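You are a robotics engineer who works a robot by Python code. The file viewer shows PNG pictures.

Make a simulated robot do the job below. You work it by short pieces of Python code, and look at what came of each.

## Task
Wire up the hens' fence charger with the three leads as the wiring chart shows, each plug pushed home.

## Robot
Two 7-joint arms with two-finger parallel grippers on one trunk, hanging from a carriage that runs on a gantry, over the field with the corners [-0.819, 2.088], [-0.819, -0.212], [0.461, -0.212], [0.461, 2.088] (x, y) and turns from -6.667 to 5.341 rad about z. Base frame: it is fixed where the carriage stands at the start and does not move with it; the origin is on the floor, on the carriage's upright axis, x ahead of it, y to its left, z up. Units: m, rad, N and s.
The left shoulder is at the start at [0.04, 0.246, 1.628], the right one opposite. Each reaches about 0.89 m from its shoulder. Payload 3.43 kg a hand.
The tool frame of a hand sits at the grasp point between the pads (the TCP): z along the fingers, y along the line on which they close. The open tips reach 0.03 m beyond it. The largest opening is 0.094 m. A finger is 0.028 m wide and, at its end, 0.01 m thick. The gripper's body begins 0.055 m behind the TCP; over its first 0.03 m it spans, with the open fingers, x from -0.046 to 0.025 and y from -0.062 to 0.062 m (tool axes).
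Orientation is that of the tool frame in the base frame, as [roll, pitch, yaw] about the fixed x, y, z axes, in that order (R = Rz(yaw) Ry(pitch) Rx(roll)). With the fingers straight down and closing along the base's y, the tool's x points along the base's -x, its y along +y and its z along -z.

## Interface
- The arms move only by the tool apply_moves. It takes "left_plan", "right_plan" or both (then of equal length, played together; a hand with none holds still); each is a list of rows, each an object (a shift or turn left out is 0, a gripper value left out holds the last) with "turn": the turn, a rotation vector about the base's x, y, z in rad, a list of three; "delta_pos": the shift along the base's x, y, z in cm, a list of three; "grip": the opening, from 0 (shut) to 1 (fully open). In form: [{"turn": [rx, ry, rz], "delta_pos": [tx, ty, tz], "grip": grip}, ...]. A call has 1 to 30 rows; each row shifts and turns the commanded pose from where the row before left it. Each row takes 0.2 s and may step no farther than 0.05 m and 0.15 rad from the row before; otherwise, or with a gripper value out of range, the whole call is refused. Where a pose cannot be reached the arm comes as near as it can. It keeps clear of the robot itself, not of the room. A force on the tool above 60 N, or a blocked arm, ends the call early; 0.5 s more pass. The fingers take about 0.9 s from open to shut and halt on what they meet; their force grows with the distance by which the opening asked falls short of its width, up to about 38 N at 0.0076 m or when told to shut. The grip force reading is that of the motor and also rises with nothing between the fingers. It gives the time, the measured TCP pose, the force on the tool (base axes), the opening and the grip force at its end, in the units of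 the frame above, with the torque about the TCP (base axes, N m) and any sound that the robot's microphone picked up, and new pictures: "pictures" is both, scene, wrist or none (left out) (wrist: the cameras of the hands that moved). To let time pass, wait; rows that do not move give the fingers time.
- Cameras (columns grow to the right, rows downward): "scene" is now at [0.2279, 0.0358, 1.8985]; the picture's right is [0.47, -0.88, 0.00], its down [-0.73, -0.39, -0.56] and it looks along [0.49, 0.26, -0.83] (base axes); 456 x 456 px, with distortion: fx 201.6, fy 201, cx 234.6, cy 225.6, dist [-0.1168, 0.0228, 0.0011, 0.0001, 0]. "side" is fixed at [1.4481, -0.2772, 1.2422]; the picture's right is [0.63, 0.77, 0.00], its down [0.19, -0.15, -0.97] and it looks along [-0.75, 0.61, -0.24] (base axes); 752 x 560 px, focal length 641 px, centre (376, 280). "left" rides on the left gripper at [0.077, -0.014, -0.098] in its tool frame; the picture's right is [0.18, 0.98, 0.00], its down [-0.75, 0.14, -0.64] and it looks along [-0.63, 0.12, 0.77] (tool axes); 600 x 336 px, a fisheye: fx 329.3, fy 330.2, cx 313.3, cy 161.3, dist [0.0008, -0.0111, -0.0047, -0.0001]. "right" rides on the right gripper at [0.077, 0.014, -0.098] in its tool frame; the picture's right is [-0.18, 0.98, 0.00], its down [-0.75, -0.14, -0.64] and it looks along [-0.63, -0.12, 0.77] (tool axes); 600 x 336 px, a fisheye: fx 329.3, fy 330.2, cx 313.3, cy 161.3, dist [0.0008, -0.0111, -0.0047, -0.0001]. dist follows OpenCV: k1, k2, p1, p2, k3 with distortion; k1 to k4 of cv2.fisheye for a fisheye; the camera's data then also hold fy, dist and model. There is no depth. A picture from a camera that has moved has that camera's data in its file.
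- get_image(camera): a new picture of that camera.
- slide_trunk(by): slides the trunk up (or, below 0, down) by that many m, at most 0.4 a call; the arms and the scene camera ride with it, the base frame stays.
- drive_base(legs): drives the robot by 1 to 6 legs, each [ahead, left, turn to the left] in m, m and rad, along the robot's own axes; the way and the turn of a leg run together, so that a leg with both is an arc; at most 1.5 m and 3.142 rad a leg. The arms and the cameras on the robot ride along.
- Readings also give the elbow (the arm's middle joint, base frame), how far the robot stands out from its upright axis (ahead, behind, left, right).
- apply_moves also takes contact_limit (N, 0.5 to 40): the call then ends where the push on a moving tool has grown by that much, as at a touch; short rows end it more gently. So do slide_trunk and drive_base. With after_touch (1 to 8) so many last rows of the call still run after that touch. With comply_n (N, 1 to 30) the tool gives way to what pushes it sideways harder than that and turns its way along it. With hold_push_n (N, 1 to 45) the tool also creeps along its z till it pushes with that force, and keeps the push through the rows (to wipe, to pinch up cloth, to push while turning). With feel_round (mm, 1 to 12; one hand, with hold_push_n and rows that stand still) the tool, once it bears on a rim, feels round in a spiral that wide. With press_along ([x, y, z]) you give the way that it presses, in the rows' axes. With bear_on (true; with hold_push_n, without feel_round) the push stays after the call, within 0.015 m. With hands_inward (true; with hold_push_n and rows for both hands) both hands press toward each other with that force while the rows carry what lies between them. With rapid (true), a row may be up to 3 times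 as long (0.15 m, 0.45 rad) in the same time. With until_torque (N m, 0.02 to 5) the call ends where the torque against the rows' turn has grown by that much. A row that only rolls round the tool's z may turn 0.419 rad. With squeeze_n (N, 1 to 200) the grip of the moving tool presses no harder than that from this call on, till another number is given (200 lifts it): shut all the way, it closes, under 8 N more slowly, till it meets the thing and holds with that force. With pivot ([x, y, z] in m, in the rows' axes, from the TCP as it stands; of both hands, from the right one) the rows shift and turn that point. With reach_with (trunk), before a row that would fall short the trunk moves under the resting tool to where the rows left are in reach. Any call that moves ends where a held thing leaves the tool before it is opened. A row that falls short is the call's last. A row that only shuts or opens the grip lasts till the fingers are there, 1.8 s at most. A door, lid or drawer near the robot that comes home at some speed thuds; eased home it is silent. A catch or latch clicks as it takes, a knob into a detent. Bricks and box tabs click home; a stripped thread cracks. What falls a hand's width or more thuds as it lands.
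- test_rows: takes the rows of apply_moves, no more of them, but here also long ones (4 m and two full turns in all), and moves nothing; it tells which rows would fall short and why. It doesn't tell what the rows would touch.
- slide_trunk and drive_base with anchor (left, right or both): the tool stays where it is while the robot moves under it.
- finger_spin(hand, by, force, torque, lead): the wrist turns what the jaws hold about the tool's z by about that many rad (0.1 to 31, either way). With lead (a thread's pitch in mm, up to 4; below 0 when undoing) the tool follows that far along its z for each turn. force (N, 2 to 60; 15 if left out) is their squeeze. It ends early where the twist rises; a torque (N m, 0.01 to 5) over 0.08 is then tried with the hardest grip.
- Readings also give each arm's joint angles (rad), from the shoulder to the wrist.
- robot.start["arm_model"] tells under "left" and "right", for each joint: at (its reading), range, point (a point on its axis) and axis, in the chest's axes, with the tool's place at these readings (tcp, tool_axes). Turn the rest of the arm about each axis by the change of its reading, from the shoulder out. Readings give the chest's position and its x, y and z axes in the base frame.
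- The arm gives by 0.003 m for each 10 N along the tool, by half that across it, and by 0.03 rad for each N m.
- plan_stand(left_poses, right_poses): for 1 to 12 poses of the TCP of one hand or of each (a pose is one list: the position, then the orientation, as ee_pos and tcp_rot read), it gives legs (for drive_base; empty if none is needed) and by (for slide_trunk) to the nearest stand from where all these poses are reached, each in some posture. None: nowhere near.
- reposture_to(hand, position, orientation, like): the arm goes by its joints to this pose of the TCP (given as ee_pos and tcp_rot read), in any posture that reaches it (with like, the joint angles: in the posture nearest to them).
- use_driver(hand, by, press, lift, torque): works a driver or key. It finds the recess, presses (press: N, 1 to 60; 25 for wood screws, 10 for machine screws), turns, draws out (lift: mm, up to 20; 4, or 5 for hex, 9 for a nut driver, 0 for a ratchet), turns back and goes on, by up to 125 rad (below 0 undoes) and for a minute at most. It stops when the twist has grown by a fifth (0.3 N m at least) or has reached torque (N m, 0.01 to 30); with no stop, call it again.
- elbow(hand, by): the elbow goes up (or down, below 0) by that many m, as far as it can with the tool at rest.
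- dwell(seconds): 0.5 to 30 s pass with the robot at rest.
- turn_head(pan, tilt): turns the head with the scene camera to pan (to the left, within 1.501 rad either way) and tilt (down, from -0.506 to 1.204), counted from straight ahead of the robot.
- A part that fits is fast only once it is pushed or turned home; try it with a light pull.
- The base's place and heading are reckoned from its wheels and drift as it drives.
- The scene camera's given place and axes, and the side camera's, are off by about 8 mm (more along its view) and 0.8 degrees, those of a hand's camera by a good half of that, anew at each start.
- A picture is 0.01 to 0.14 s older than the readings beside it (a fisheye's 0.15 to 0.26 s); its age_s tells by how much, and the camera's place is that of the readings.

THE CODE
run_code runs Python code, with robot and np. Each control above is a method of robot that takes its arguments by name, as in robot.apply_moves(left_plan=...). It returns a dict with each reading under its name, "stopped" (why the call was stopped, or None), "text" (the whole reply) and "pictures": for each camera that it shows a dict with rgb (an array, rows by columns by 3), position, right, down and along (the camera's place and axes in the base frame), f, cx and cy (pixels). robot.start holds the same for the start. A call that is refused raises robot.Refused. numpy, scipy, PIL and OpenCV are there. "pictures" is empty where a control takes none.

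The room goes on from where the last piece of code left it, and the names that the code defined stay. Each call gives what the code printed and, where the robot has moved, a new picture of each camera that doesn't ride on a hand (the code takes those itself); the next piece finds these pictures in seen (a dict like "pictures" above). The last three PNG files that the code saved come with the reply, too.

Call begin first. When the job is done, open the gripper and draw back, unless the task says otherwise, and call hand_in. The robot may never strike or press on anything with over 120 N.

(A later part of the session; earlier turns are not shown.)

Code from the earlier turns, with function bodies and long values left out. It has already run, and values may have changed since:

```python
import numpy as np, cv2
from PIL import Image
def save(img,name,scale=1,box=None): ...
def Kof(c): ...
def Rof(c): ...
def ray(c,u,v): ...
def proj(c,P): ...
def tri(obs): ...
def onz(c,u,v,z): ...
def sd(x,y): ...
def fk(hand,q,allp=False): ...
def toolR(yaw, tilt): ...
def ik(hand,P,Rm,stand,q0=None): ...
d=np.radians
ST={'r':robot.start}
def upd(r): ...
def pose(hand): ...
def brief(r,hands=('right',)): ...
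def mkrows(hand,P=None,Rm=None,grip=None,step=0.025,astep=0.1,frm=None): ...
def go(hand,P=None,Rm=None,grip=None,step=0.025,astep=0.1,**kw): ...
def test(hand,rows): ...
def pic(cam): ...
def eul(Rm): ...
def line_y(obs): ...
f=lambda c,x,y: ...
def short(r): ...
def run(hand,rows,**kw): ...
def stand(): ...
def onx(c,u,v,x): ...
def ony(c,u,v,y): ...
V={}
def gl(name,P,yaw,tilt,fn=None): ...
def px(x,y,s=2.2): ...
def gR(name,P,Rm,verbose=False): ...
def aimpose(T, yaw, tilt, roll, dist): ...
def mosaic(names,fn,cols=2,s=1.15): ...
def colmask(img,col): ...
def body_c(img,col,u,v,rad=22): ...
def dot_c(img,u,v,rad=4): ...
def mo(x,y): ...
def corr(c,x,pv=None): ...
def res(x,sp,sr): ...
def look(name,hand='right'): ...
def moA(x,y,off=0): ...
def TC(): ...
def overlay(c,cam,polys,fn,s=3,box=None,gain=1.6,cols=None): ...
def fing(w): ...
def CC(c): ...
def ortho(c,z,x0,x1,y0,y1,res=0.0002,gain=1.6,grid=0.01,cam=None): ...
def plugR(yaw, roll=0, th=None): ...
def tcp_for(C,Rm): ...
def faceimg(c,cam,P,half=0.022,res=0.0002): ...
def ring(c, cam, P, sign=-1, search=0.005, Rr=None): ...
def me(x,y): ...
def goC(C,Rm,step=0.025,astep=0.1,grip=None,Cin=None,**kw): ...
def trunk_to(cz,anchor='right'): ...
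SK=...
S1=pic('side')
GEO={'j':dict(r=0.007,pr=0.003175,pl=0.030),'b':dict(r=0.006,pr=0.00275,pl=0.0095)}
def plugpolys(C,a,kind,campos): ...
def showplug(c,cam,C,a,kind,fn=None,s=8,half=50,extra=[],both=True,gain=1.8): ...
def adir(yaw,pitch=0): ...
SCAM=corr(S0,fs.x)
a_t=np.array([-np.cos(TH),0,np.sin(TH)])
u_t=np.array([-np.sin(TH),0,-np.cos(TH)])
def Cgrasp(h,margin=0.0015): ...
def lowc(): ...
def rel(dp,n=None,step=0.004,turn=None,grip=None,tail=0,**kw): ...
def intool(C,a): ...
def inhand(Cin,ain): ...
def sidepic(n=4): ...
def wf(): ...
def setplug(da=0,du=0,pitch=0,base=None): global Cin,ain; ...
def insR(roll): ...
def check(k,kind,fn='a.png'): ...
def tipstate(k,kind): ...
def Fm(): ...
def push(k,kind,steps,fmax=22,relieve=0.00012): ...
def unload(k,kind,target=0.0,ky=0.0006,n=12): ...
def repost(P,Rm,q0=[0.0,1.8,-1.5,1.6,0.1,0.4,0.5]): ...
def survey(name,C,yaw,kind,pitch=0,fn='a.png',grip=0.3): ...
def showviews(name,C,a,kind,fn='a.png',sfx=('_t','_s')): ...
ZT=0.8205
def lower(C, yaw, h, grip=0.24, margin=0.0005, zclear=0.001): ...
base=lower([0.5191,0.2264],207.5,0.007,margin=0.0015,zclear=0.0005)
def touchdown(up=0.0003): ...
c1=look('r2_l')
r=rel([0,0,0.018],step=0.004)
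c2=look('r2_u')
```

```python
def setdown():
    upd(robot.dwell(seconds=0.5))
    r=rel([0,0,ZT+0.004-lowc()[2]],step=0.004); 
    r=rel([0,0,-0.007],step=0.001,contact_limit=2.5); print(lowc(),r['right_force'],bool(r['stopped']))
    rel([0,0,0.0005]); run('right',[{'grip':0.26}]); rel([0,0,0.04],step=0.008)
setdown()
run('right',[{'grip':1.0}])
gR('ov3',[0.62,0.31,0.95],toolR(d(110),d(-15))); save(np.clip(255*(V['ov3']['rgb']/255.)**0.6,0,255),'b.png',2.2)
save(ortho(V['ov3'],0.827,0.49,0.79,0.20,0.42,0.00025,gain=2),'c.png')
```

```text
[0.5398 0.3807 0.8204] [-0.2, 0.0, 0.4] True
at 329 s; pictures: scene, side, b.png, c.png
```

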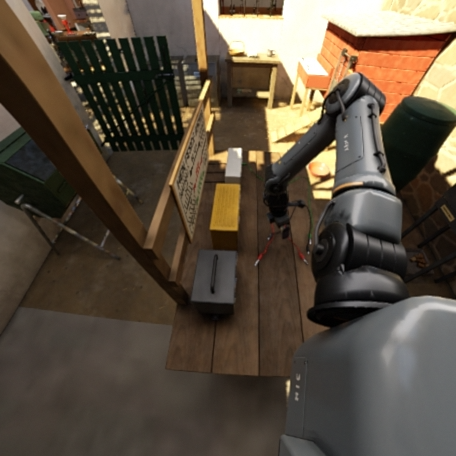

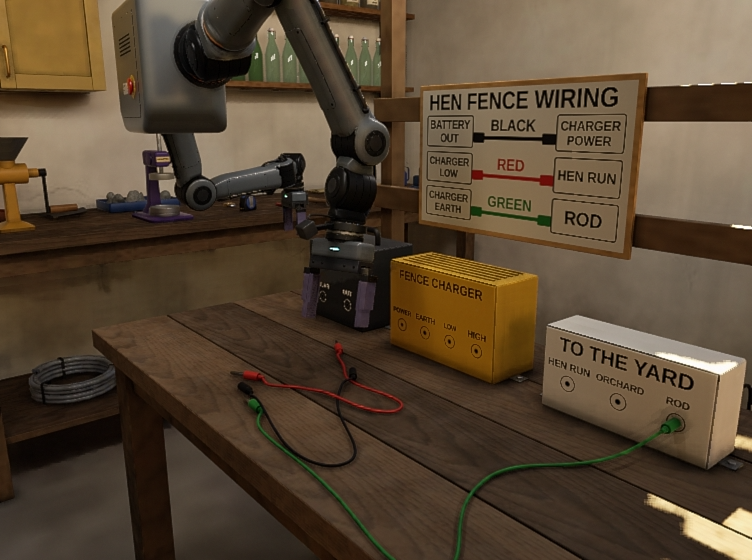

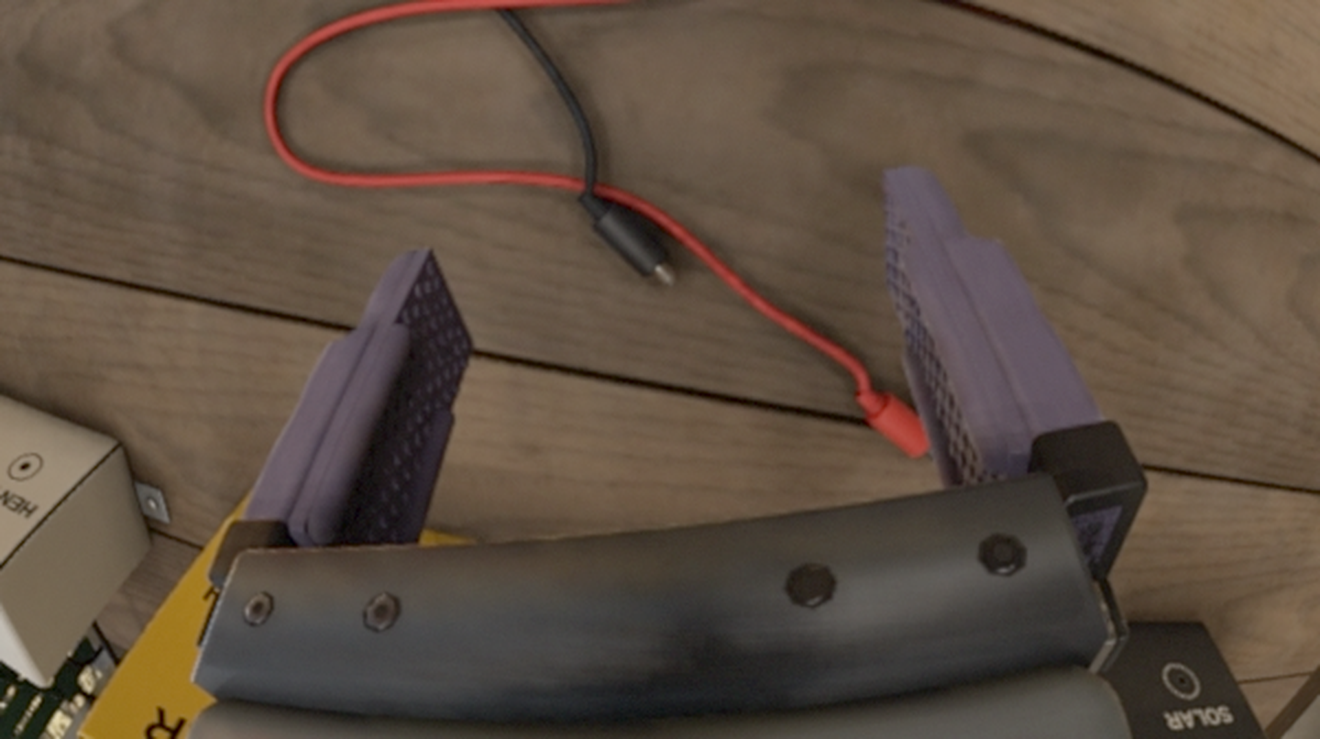

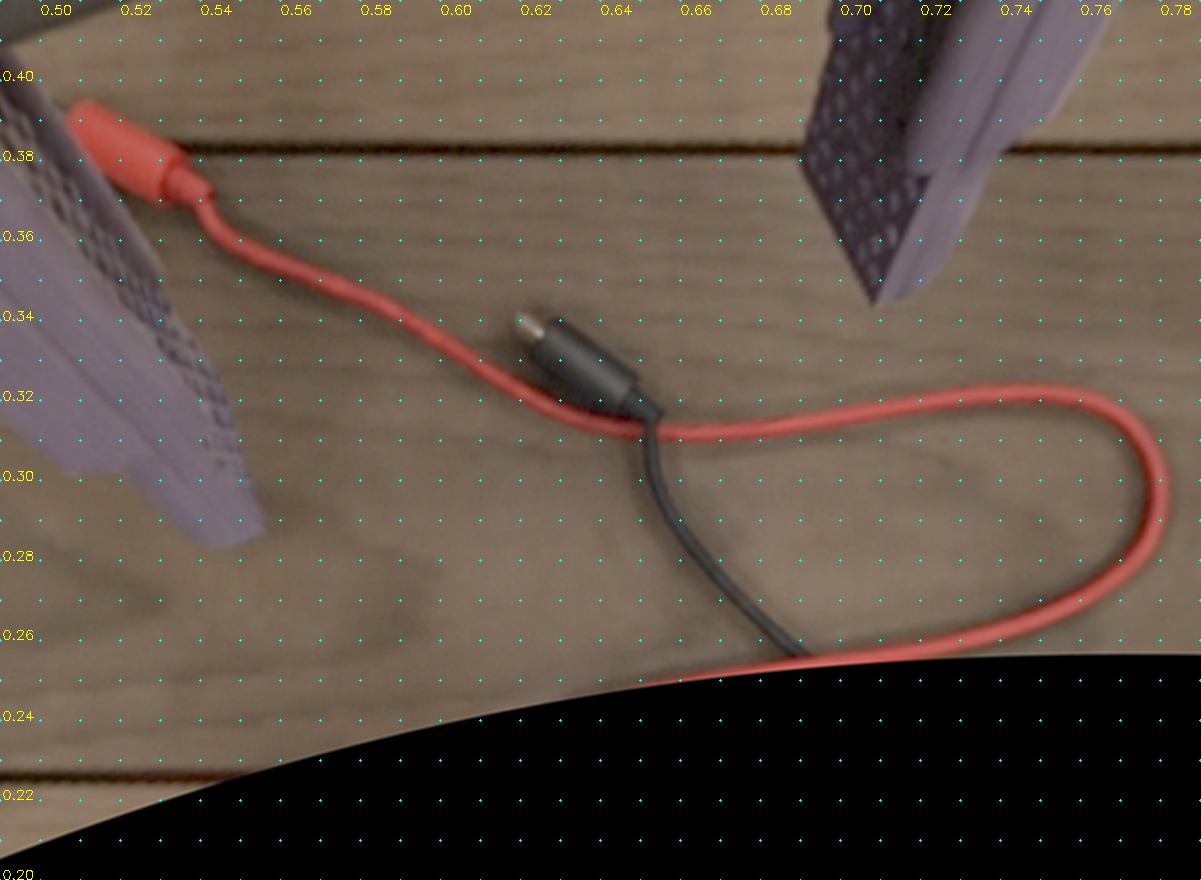

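```python
Rm=toolR(d(143),0); tipz=lambda z: z+0.03
go('right',[0.603,0.354,0.90],Rm,grip=0.02); run('right',[{'grip':0.02}])
go('right',[0.603,0.354,tipz(ZT+0.012)],Rm,step=0.01); c=look('n1'); save(np.clip(255*(c['rgb']/255.)**0.55,0,255),'a.png',2)
r=rel([0,0,-0.016],step=0.001,contact_limit=2.5); brief(r)
if r['right_ee_pos'][2]<tipz(ZT)+0.002:
    rel([0,0,0.0008]); r=rel([-0.012,-0.016,0],step=0.002,contact_limit=4); print(r['stopped'])
    r=rel([0.004,-0.022,0],step=0.002,contact_limit=4); print(r['stopped'])
    rel([0.002,0.004,0]); rel([0,0,0.05],step=0.008)
run('right',[{'grip':1.0}])
gR('ov4',[0.60,0.33,0.93],toolR(d(130),d(-15))); 
save(ortho(V['ov4'],0.827,0.49,0.79,0.20,0.42,0.00025,gain=2),'c.png')
```

```text
right pos [0.6036, 0.353, 0.8497] rot [-3.141, 0.0, -0.641] F [-0.7, -0.5, 1.6] T [0.03, -0.01, -0.01] w 0.0029 gf 0.1 q [0.12, 1.691, -1.339, 1.787, -0.354, -0.086, 0.536] elb [0.5935, 0.2537, 1.3853]
stopped: stopped in row 15 (right hand): the force on the tool changed by as much as was asked; the commanded pose now lies on the row's line, as far along as the tool got clock 336.1
  >> right joints allow a turn about the tool's z of: [2.443, -3.491]
  >> stops so far: 4
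  >> stopped in row 15 (right hand): the force on the tool changed by as much as was asked; the commanded pose now lies on the row's line, as far along as the tool got
None
None
at 347 s; pictures: scene, side, a.png, c.png
```

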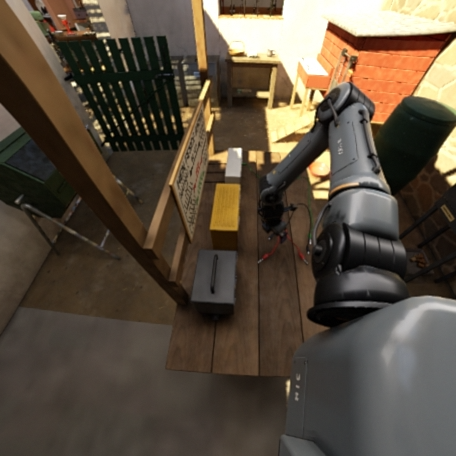

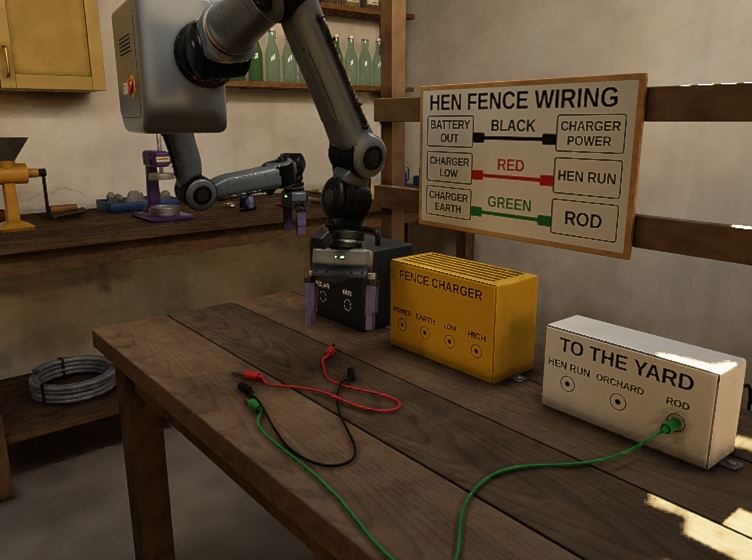

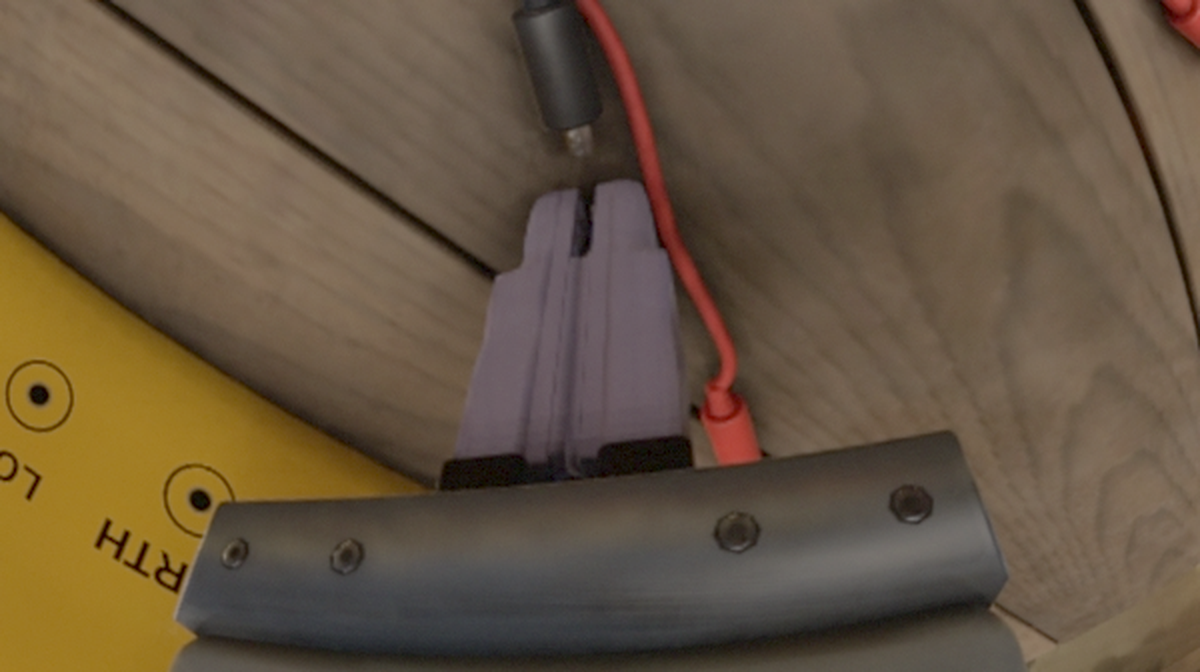

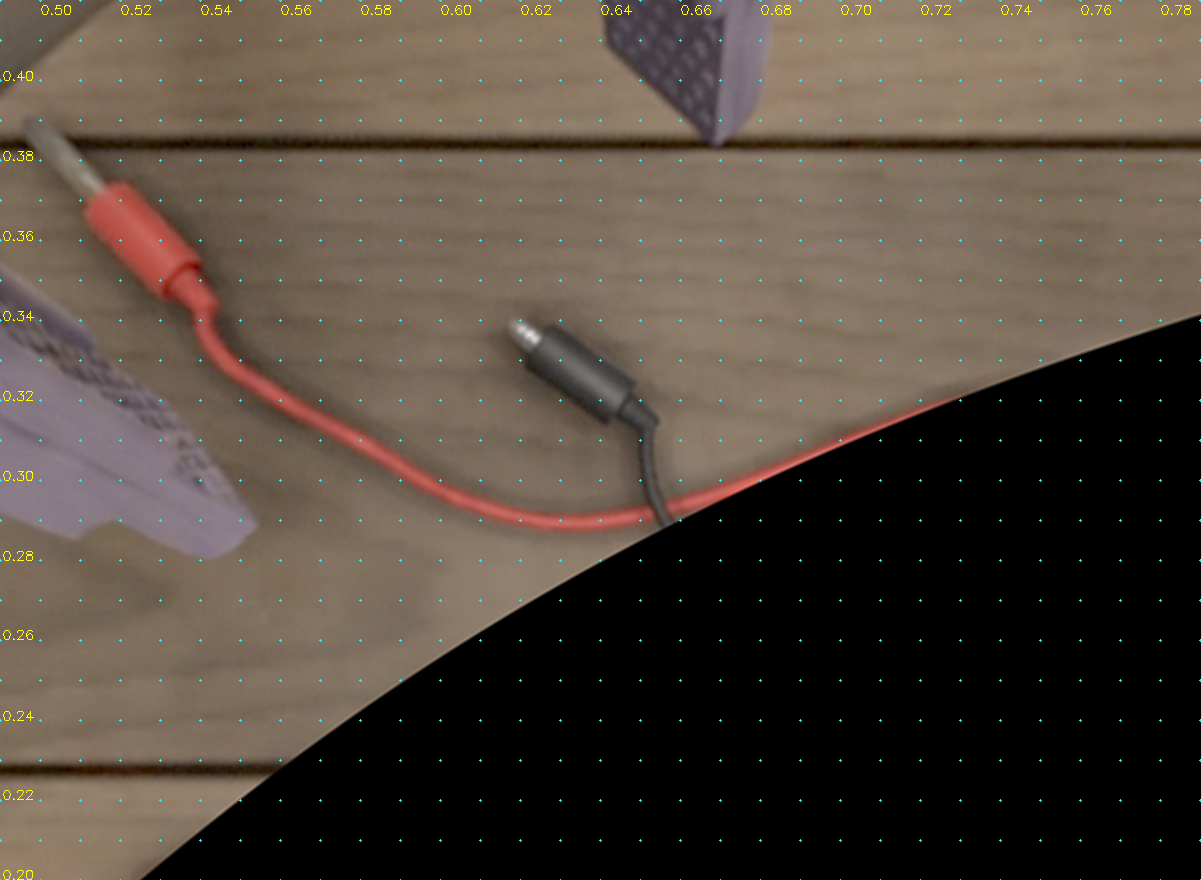

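```python
C=np.array([0.6353,0.3265]);yaw=143
goC([C[0],C[1],0.87],plugR(yaw),grip=0.24)
base=lower(C,yaw,0.006,margin=-0.001,zclear=0.001); touchdown()
c1=look('b2_l')
r=run('right',[{'grip':0.0}]); print(r['right_gripper_width'])
r=rel([0,0,0.025],step=0.005); c2=look('b2_u'); w=ST['r']['right_gripper_width']; print(w)
save(np.vstack([showplug(c,TC(),base,a_t,'b',s=5,half=50,gain=2.2) for c in(c1,c2)]),'a.png')
assert 0.008<w<0.014
goC([0.585,0.258,0.85],plugR(175),Cin=base,step=0.01,astep=0.06)
setdown()
run('right',[{'grip':1.0}])
gR('ov5',[0.57,0.27,0.97],toolR(d(140),d(-15))); 
save(ortho(V['ov5'],0.827,0.47,0.80,0.14,0.42,0.0003,gain=2),'c.png')
```

```text
low corner [0.6447 0.32   0.8227] [0.9, 0.0, 0.4] None
touch [0.6454 0.3205 0.8208] [-1.1, -0.7, 0.7] True
[0.6455 0.3206 0.8208] [ 0.11  0.24 -0.16]
0.0128
0.0128
[0.5972 0.2579 0.8206] [-0.8, 0.5, 1.7] True
at 371 s; pictures: scene, side, a.png, c.png
```

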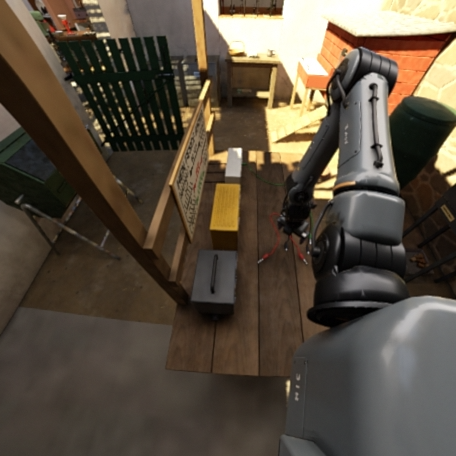

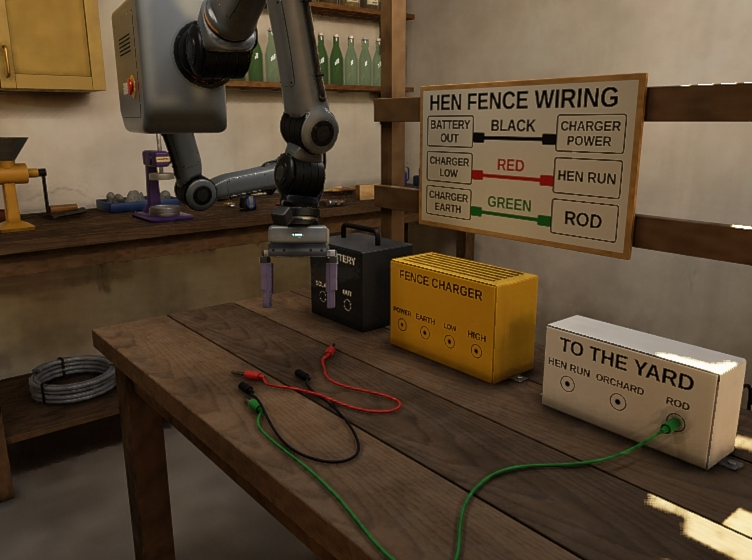

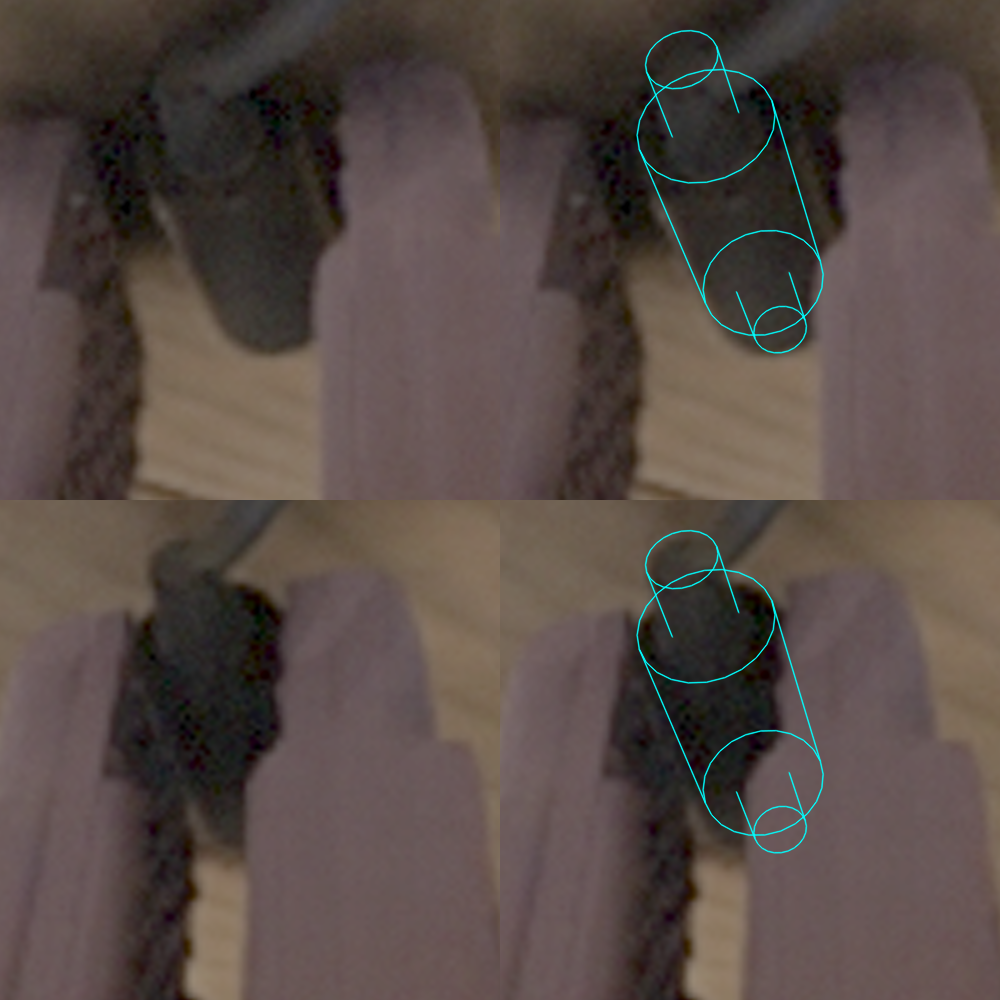

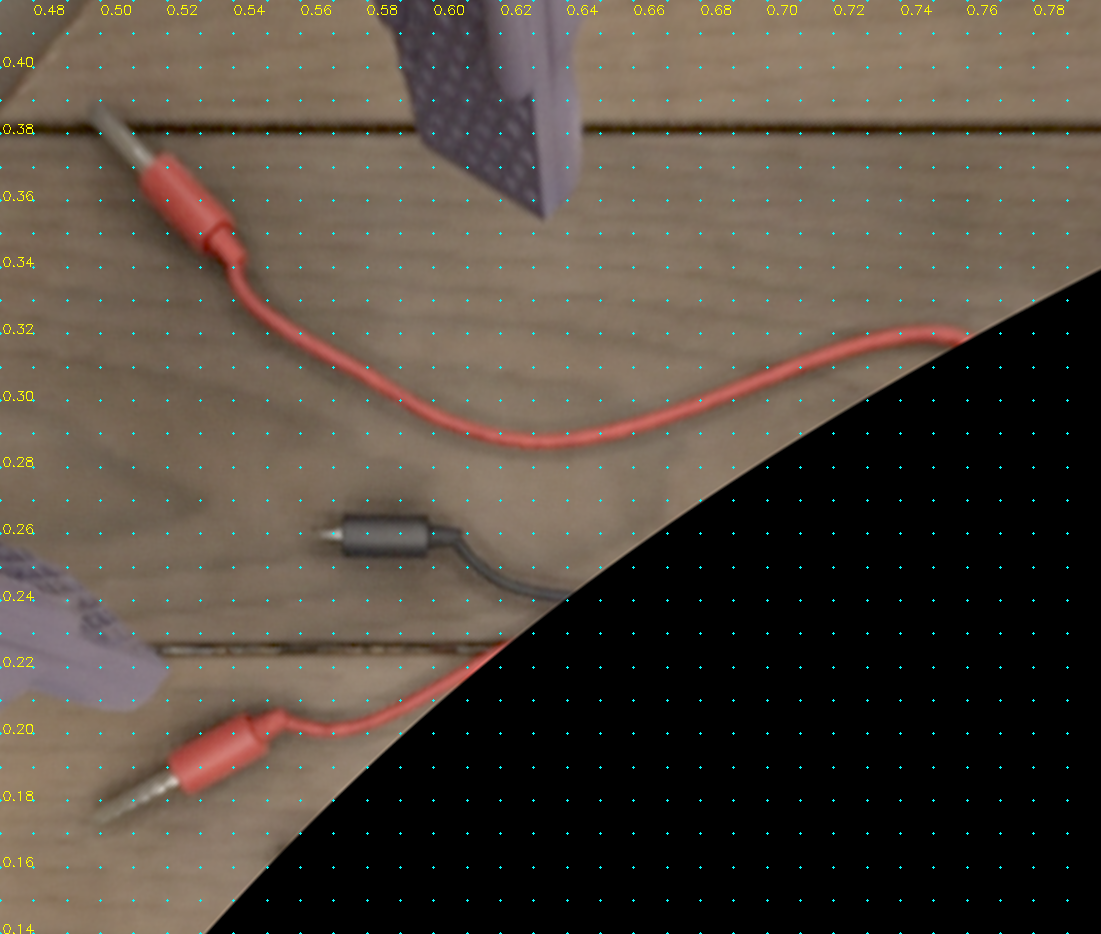

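```python
C=np.array([0.5258,0.3595]);yaw=133
goC([C[0],C[1],0.88],plugR(yaw),grip=0.24)
base=lower(C,yaw,0.007,margin=0.0015,zclear=0.0005); touchdown()
c1=look('r2_l'); showplug(c1,TC(),base,a_t,'j','a.png',s=6,half=50,gain=2.2); print(lowc(),Fm())
```

```text
low corner [0.5366 0.3479 0.8203] [0.2, -1.1, 0.2] None
touch [0.5353 0.3489 0.8194] [-0.4, 0.2, 0.3] True
[0.5354 0.3489 0.8194] [-0.07 -0.4   0.57]
[0.5355 0.3488 0.8194] [ 0.04 -0.06  0.  ]
at 380 s; pictures: scene, side, a.png
```

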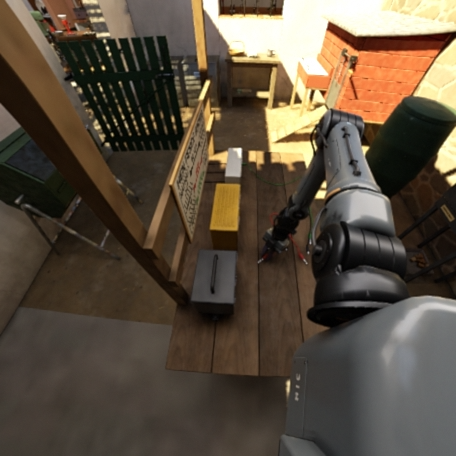

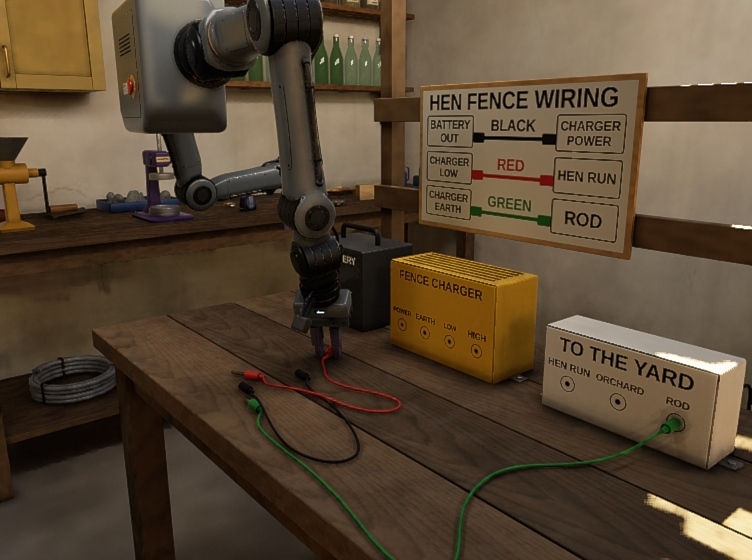

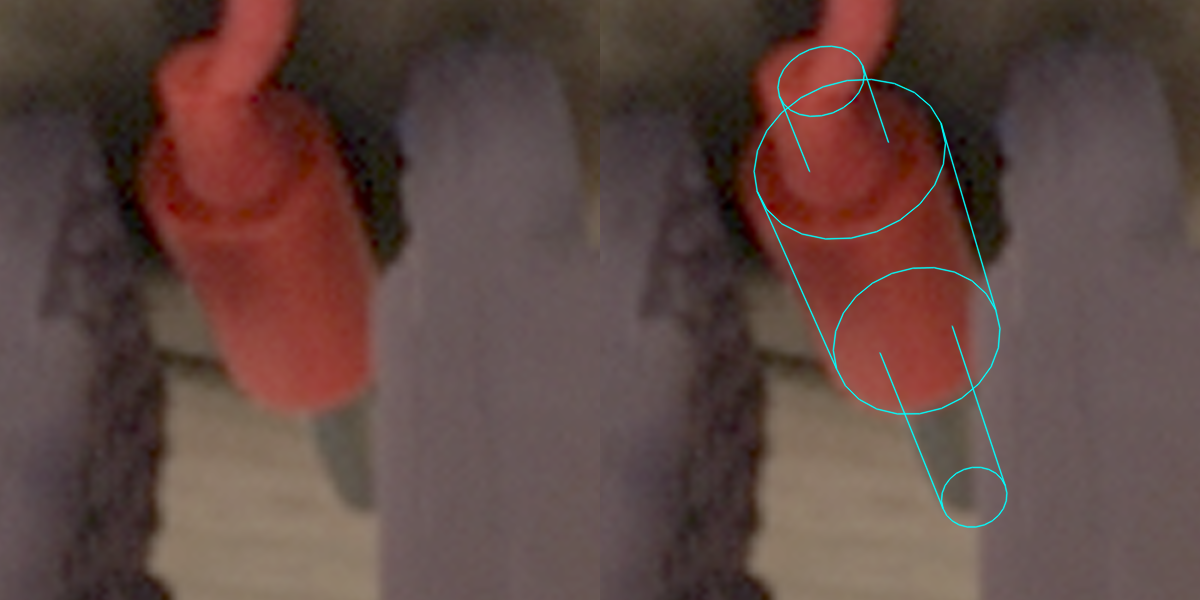

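```python
r=run('right',[{'grip':0.0}]); print(r['right_gripper_width'])
r=rel([0,0,0.05],step=0.006); c2=look('r2_u')
showplug(c2,TC(),base,a_t,'j','b.png',s=6,half=50,gain=2.2)
assert 0.011<ST['r']['right_gripper_width']<0.015
setplug(0.0005,0.0002,0,base)
goC([0.66,0.39,0.92],plugR(105,-5),Cin=Cin,step=0.015,astep=0.06)
goC([0.82,0.39,0.92],plugR(90,-25),Cin=Cin,step=0.015,astep=0.06)
trunk_to(1.25)
RI=insR(-35)
goC([0.945,0.40,0.885],RI,Cin=Cin,step=0.015,astep=0.06)
SK['hen']=np.array([0.9508,0.4845,0.8687])
brief(goC(SK['hen']-[0,0.043+0.012,0],RI,Cin=Cin,step=0.008))
check('hen','j')
```

```text
0.0127
right pos [0.9365, 0.4137, 0.889] rot [-2.49, 0.33, -1.337] F [0.6, -0.9, 0.4] T [0.02, 0.01, 0.0] w 0.0126 gf 37.7 q [0.323, 1.745, -1.436, 1.148, 0.084, 0.115, 1.223] elb [0.5899, 0.2475, 1.2774]
stopped: None clock 394.5
  >> right joints allow a turn about the tool's z of: [1.92, -4.887]
  >> stops so far: 4
tip [0.9516 0.4705 0.8673] tip-socket [  0.8466 -13.9803  -1.3632] axis [0.0054 1.     0.0044]
at 395 s; pictures: scene, side, b.png, a.png
```

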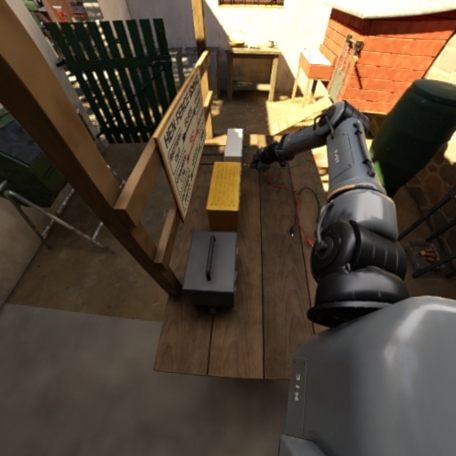

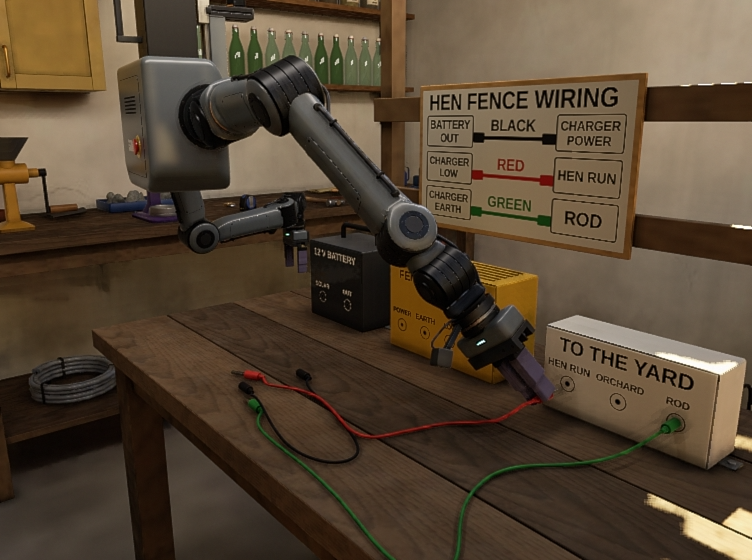

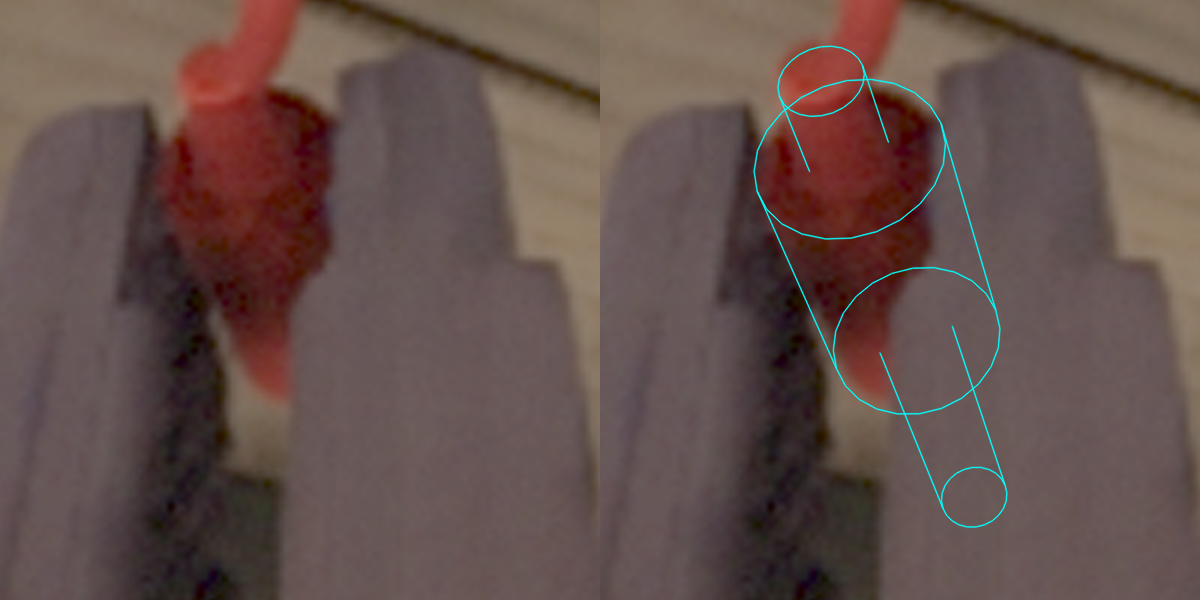

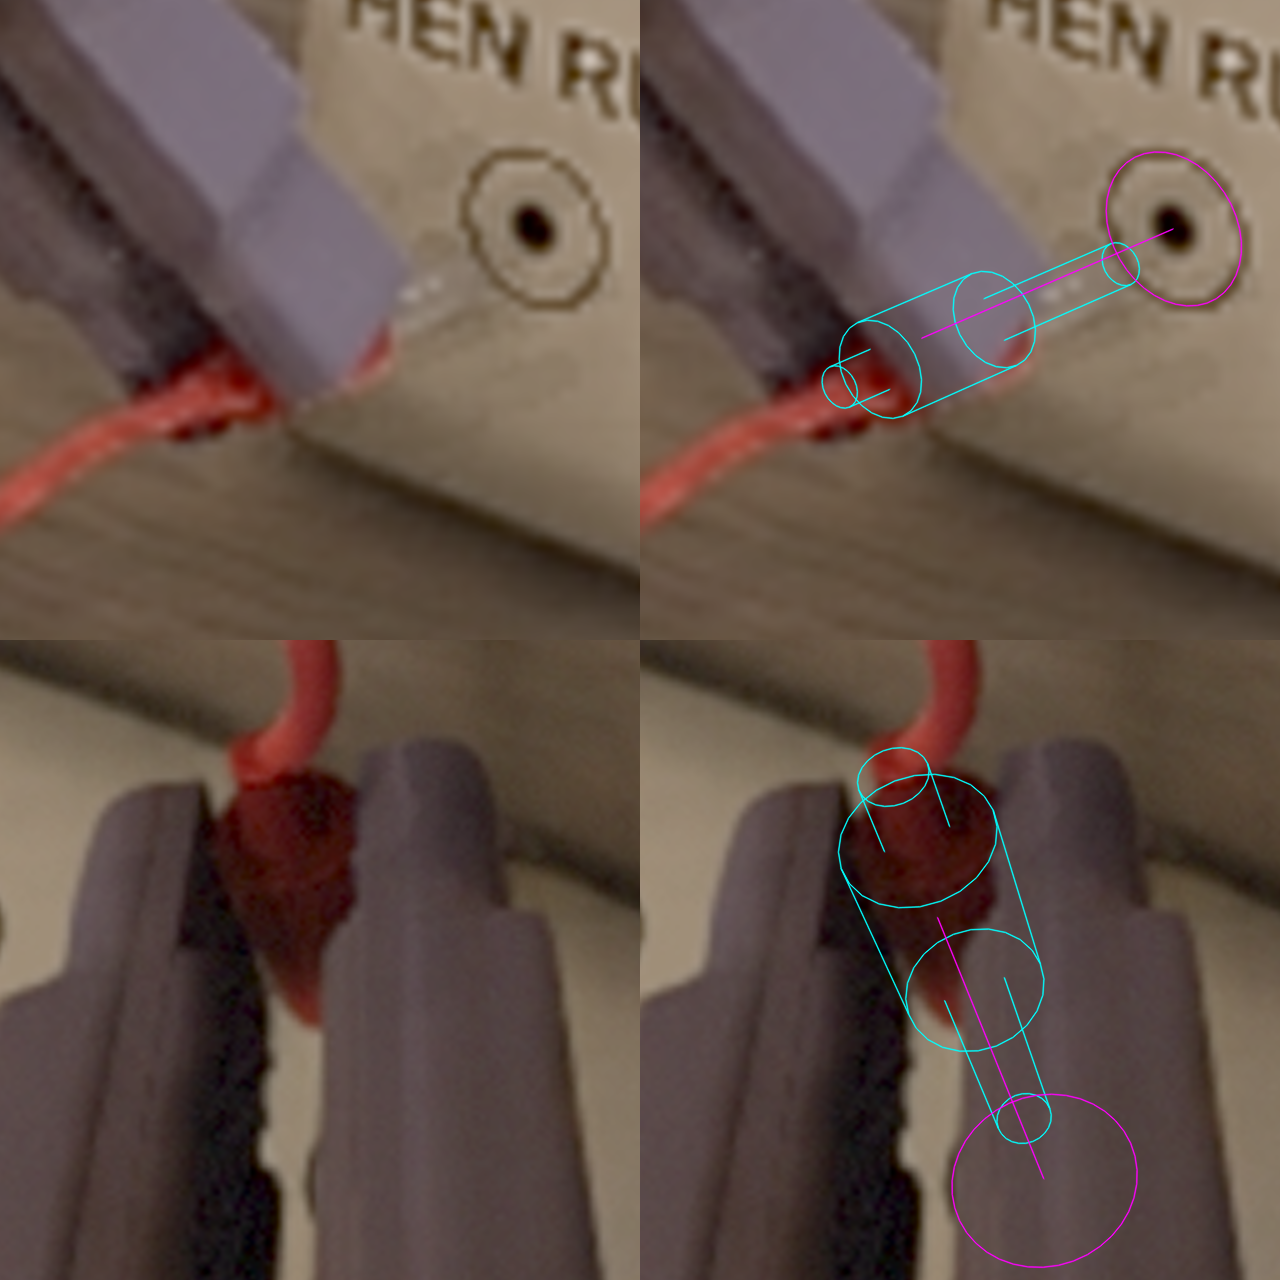

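```python
BG=S1['rgb'].astype(float)
def pinview(k,kind,fn='a.png',half=22,s=20,n=8):
    sp=sidepic(n); u,v=proj(SCAM,SK[k]-[0,0.012,0]); u,v=int(u),int(v); sl=np.s_[v-half:v+half,u-half:u+half]
    A=sp['rgb'][sl]; B=BG[sl]; ratio=(A+8)/(B+8); ratio/=np.median(ratio.reshape(-1,3),0)
    lo,hi=np.percentile(A,[3,99.5]); ims=[np.clip((A-lo)/(hi-lo),0,1)*255,np.clip(128+np.log(ratio)*330,0,255)]
    out=[]
    for im in ims:
        big=cv2.resize(im.astype(np.uint8),None,fx=s*0.75,fy=s*0.75,interpolation=cv2.INTER_CUBIC); q=s*0.75
        f=lambda P: tuple(np.round((proj(SCAM,P)-[u-half,v-half]+.5)*q-.5).astype(int).tolist())
        for dz,col in((0,(255,0,255)),(GEO[kind]['pr'],(0,255,255)),(-GEO[kind]['pr'],(0,255,255))):
            nrm=np.cross([0,1,0],SK[k]-SCAM['position']);nrm/=np.linalg.norm(nrm)
            for y in np.arange(0,0.045,0.003): cv2.circle(big,f(SK[k]+nrm*dz-[0,y,0]),2,col,-1)
        out.append(big)
    Image.fromarray(np.hstack(out)).save(fn); print('normal',nrm)
pinview('hen','j')
```

```text
normal [-0.6037  0.      0.7972]
at 395 s; pictures: a.png
```

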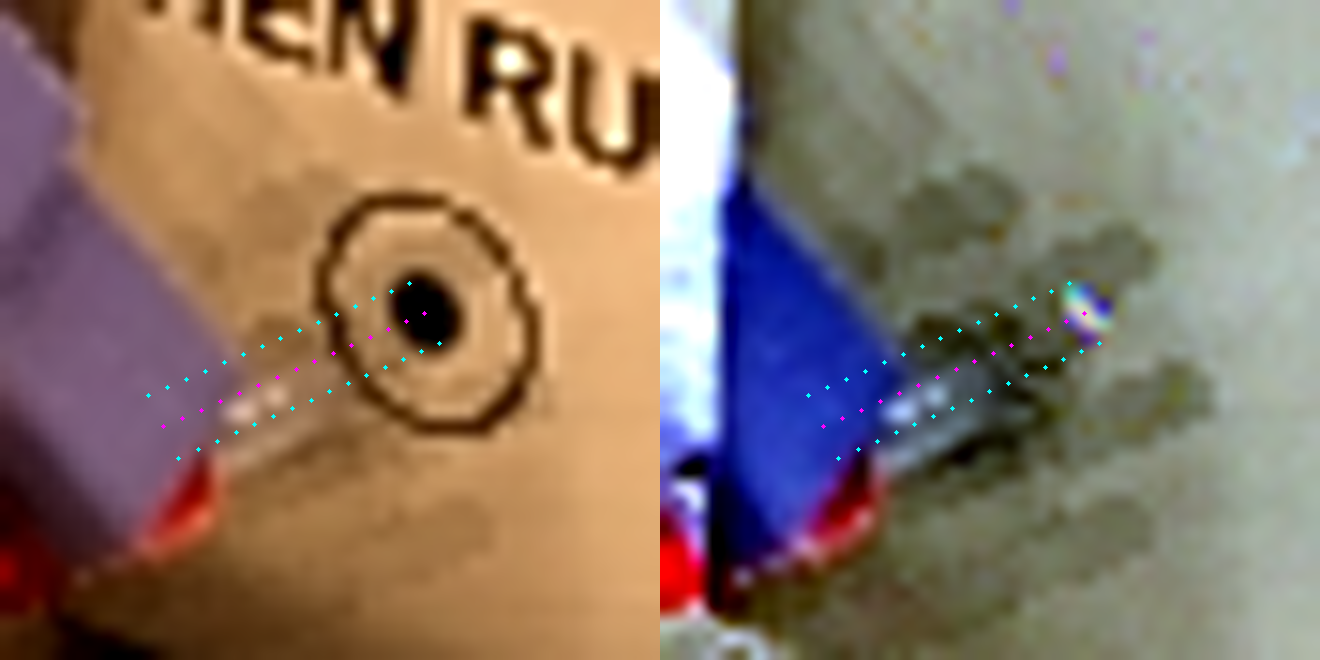

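```python
setplug(0.0005,-0.0004,-1.5,base); RI=insR(-35)
def align(k,kind,gap):
    goC(SK[k]-[0,0.013+GEO[kind]['pl']+gap,0],RI,Cin=Cin,step=0.004,astep=0.02); upd(robot.dwell(seconds=0.6)); tipstate(k,kind)
align('hen','j',0.007)
pinview('hen','j')
```

```text
tip-socket mm [-1.9 -7.7 -2. ] F [-0.01, 0.02, -0.23] T [-0.01, 0.01, 0.03] w 0.0126 | None
normal [-0.6037  0.      0.7972]
at 396 s; pictures: scene, side, a.png
```

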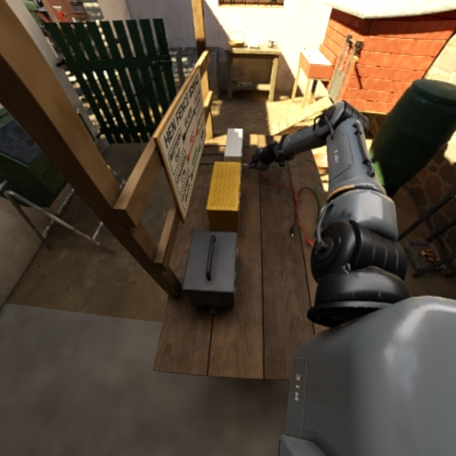

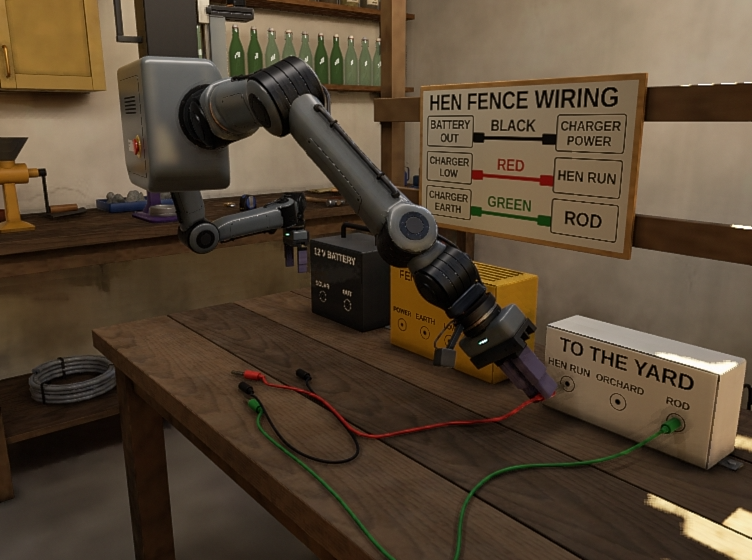

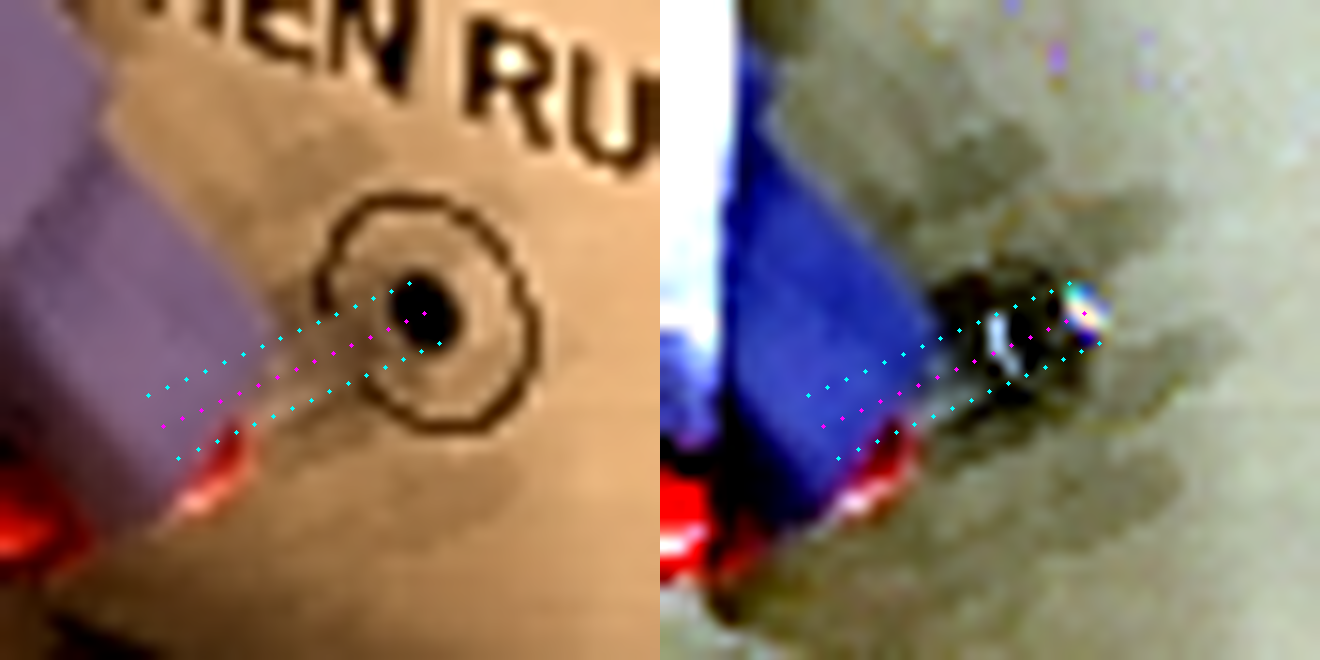

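```python
def latview(k,kind,fn='a.png',s=9,half=40):
    c=look('lat'); C_,a_=inhand(Cin,ain); dist=SK[k][1]-C_[1]
    Sx=Cin+ain*dist; e1=np.array([0,1.,0]); e2=np.cross(ain,e1); an=np.linspace(0,2*np.pi,60)
    rg=Sx+0.0115*(np.outer(np.cos(an),e1)+np.outer(np.sin(an),e2)); u,v=proj(TC(),Sx); box=(int(u)-half-8,int(v)-half,int(u)+half-8,int(v)+half)
    rg2=SK[k]+0.0115*np.c_[np.cos(an),0*an,np.sin(an)]
    im=np.hstack([overlay(c,TC(),[],None,s,box,2.0),overlay(c,TC(),[rg],None,s,box,2.0)])
    Image.fromarray(im).save(fn)
    cam=CC(c); Rc=Rof(cam); T=TC(); Pt=T['position']+Rof(T)@(Rc.T@(SK[k]-cam['position'])); print('socket by camera pose, tool frame rel. plug axis mm (y,u):',((Pt-Sx)@e1*1000).round(1),((Pt-Sx)@(-e2 if e2@u_t<0 else e2)*1000).round(1),'mm/px',(np.linalg.norm(Sx-T['position'])/329*1000).round(2))
latview('hen','j')
```

```text
socket by camera pose, tool frame rel. plug axis mm (y,u): -1.9 2.3 mm/px 0.6
at 397 s; pictures: scene, side, a.png
```

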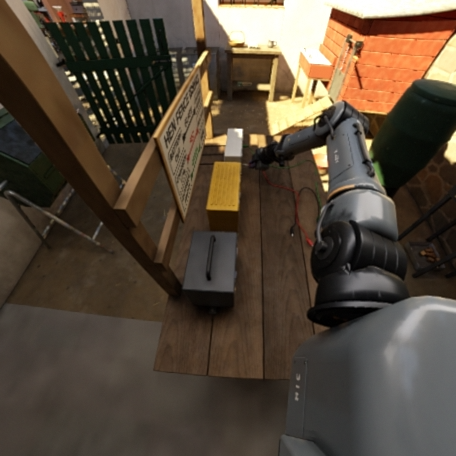

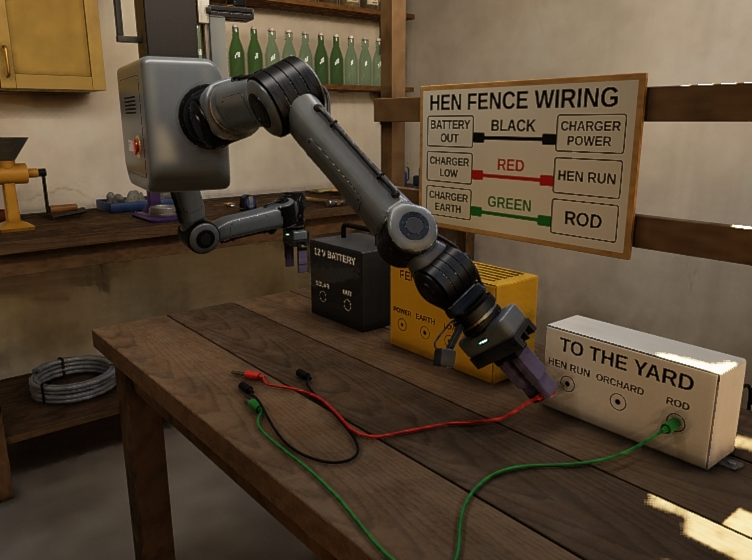

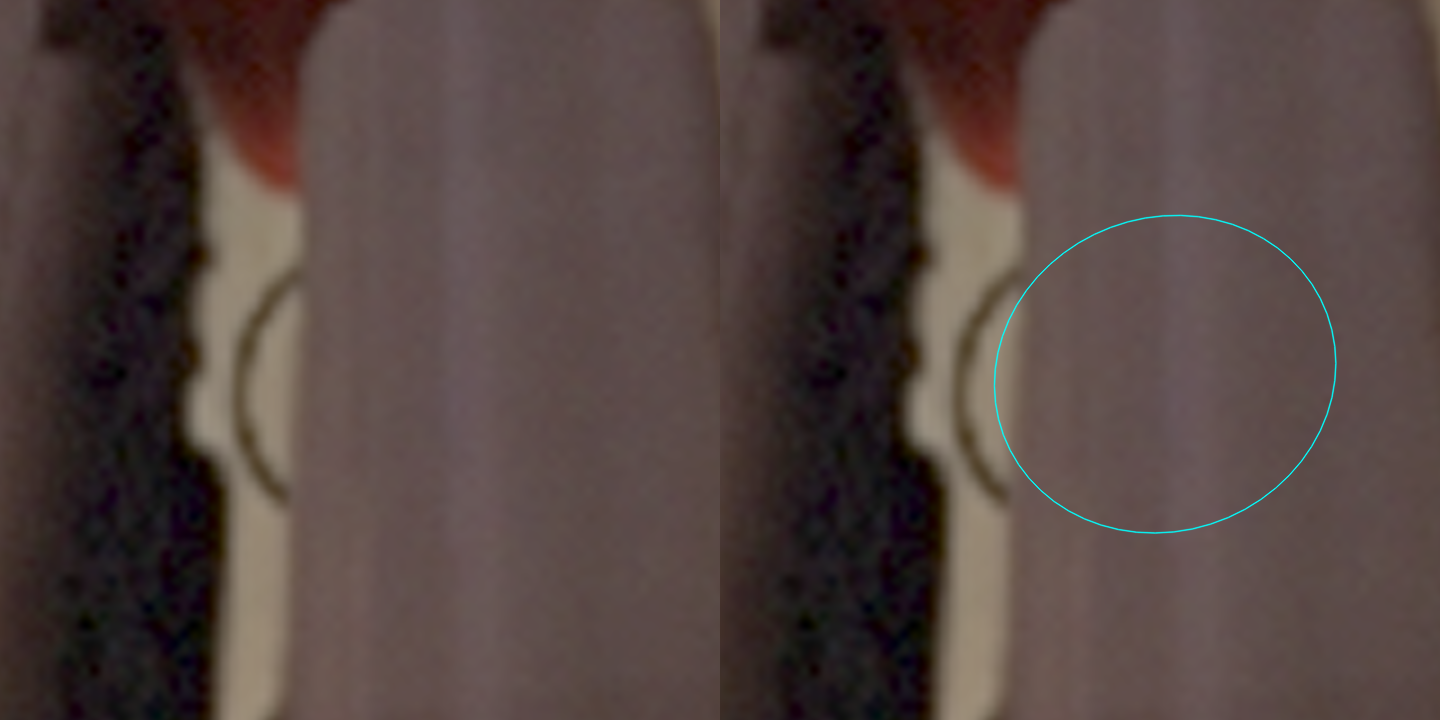

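```python
def nudge(dy_mm,du_mm,fwd_mm=0):
    Rm=pose('right')[1]; v=Rm@(np.array([0,1.,0])*dy_mm+u_t*du_mm)*1e-3; v[1]=fwd_mm*1e-3
    return rel(v,step=0.001,tail=2)
nudge(-2.3,0.5); latview('hen','j','a.png',s=6); tipstate('hen','j'); pinview('hen','j','b.png')
```

```text
socket by camera pose, tool frame rel. plug axis mm (y,u): 1.3 -0.2 mm/px 0.6
tip-socket mm [ 0.1 -8.4  1.3] F [0.12, 0.02, -0.04] T [0.01, -0.03, 0.0] w 0.0126 | None
normal [-0.6037  0.      0.7972]
at 399 s; pictures: scene, side, a.png, b.png
```

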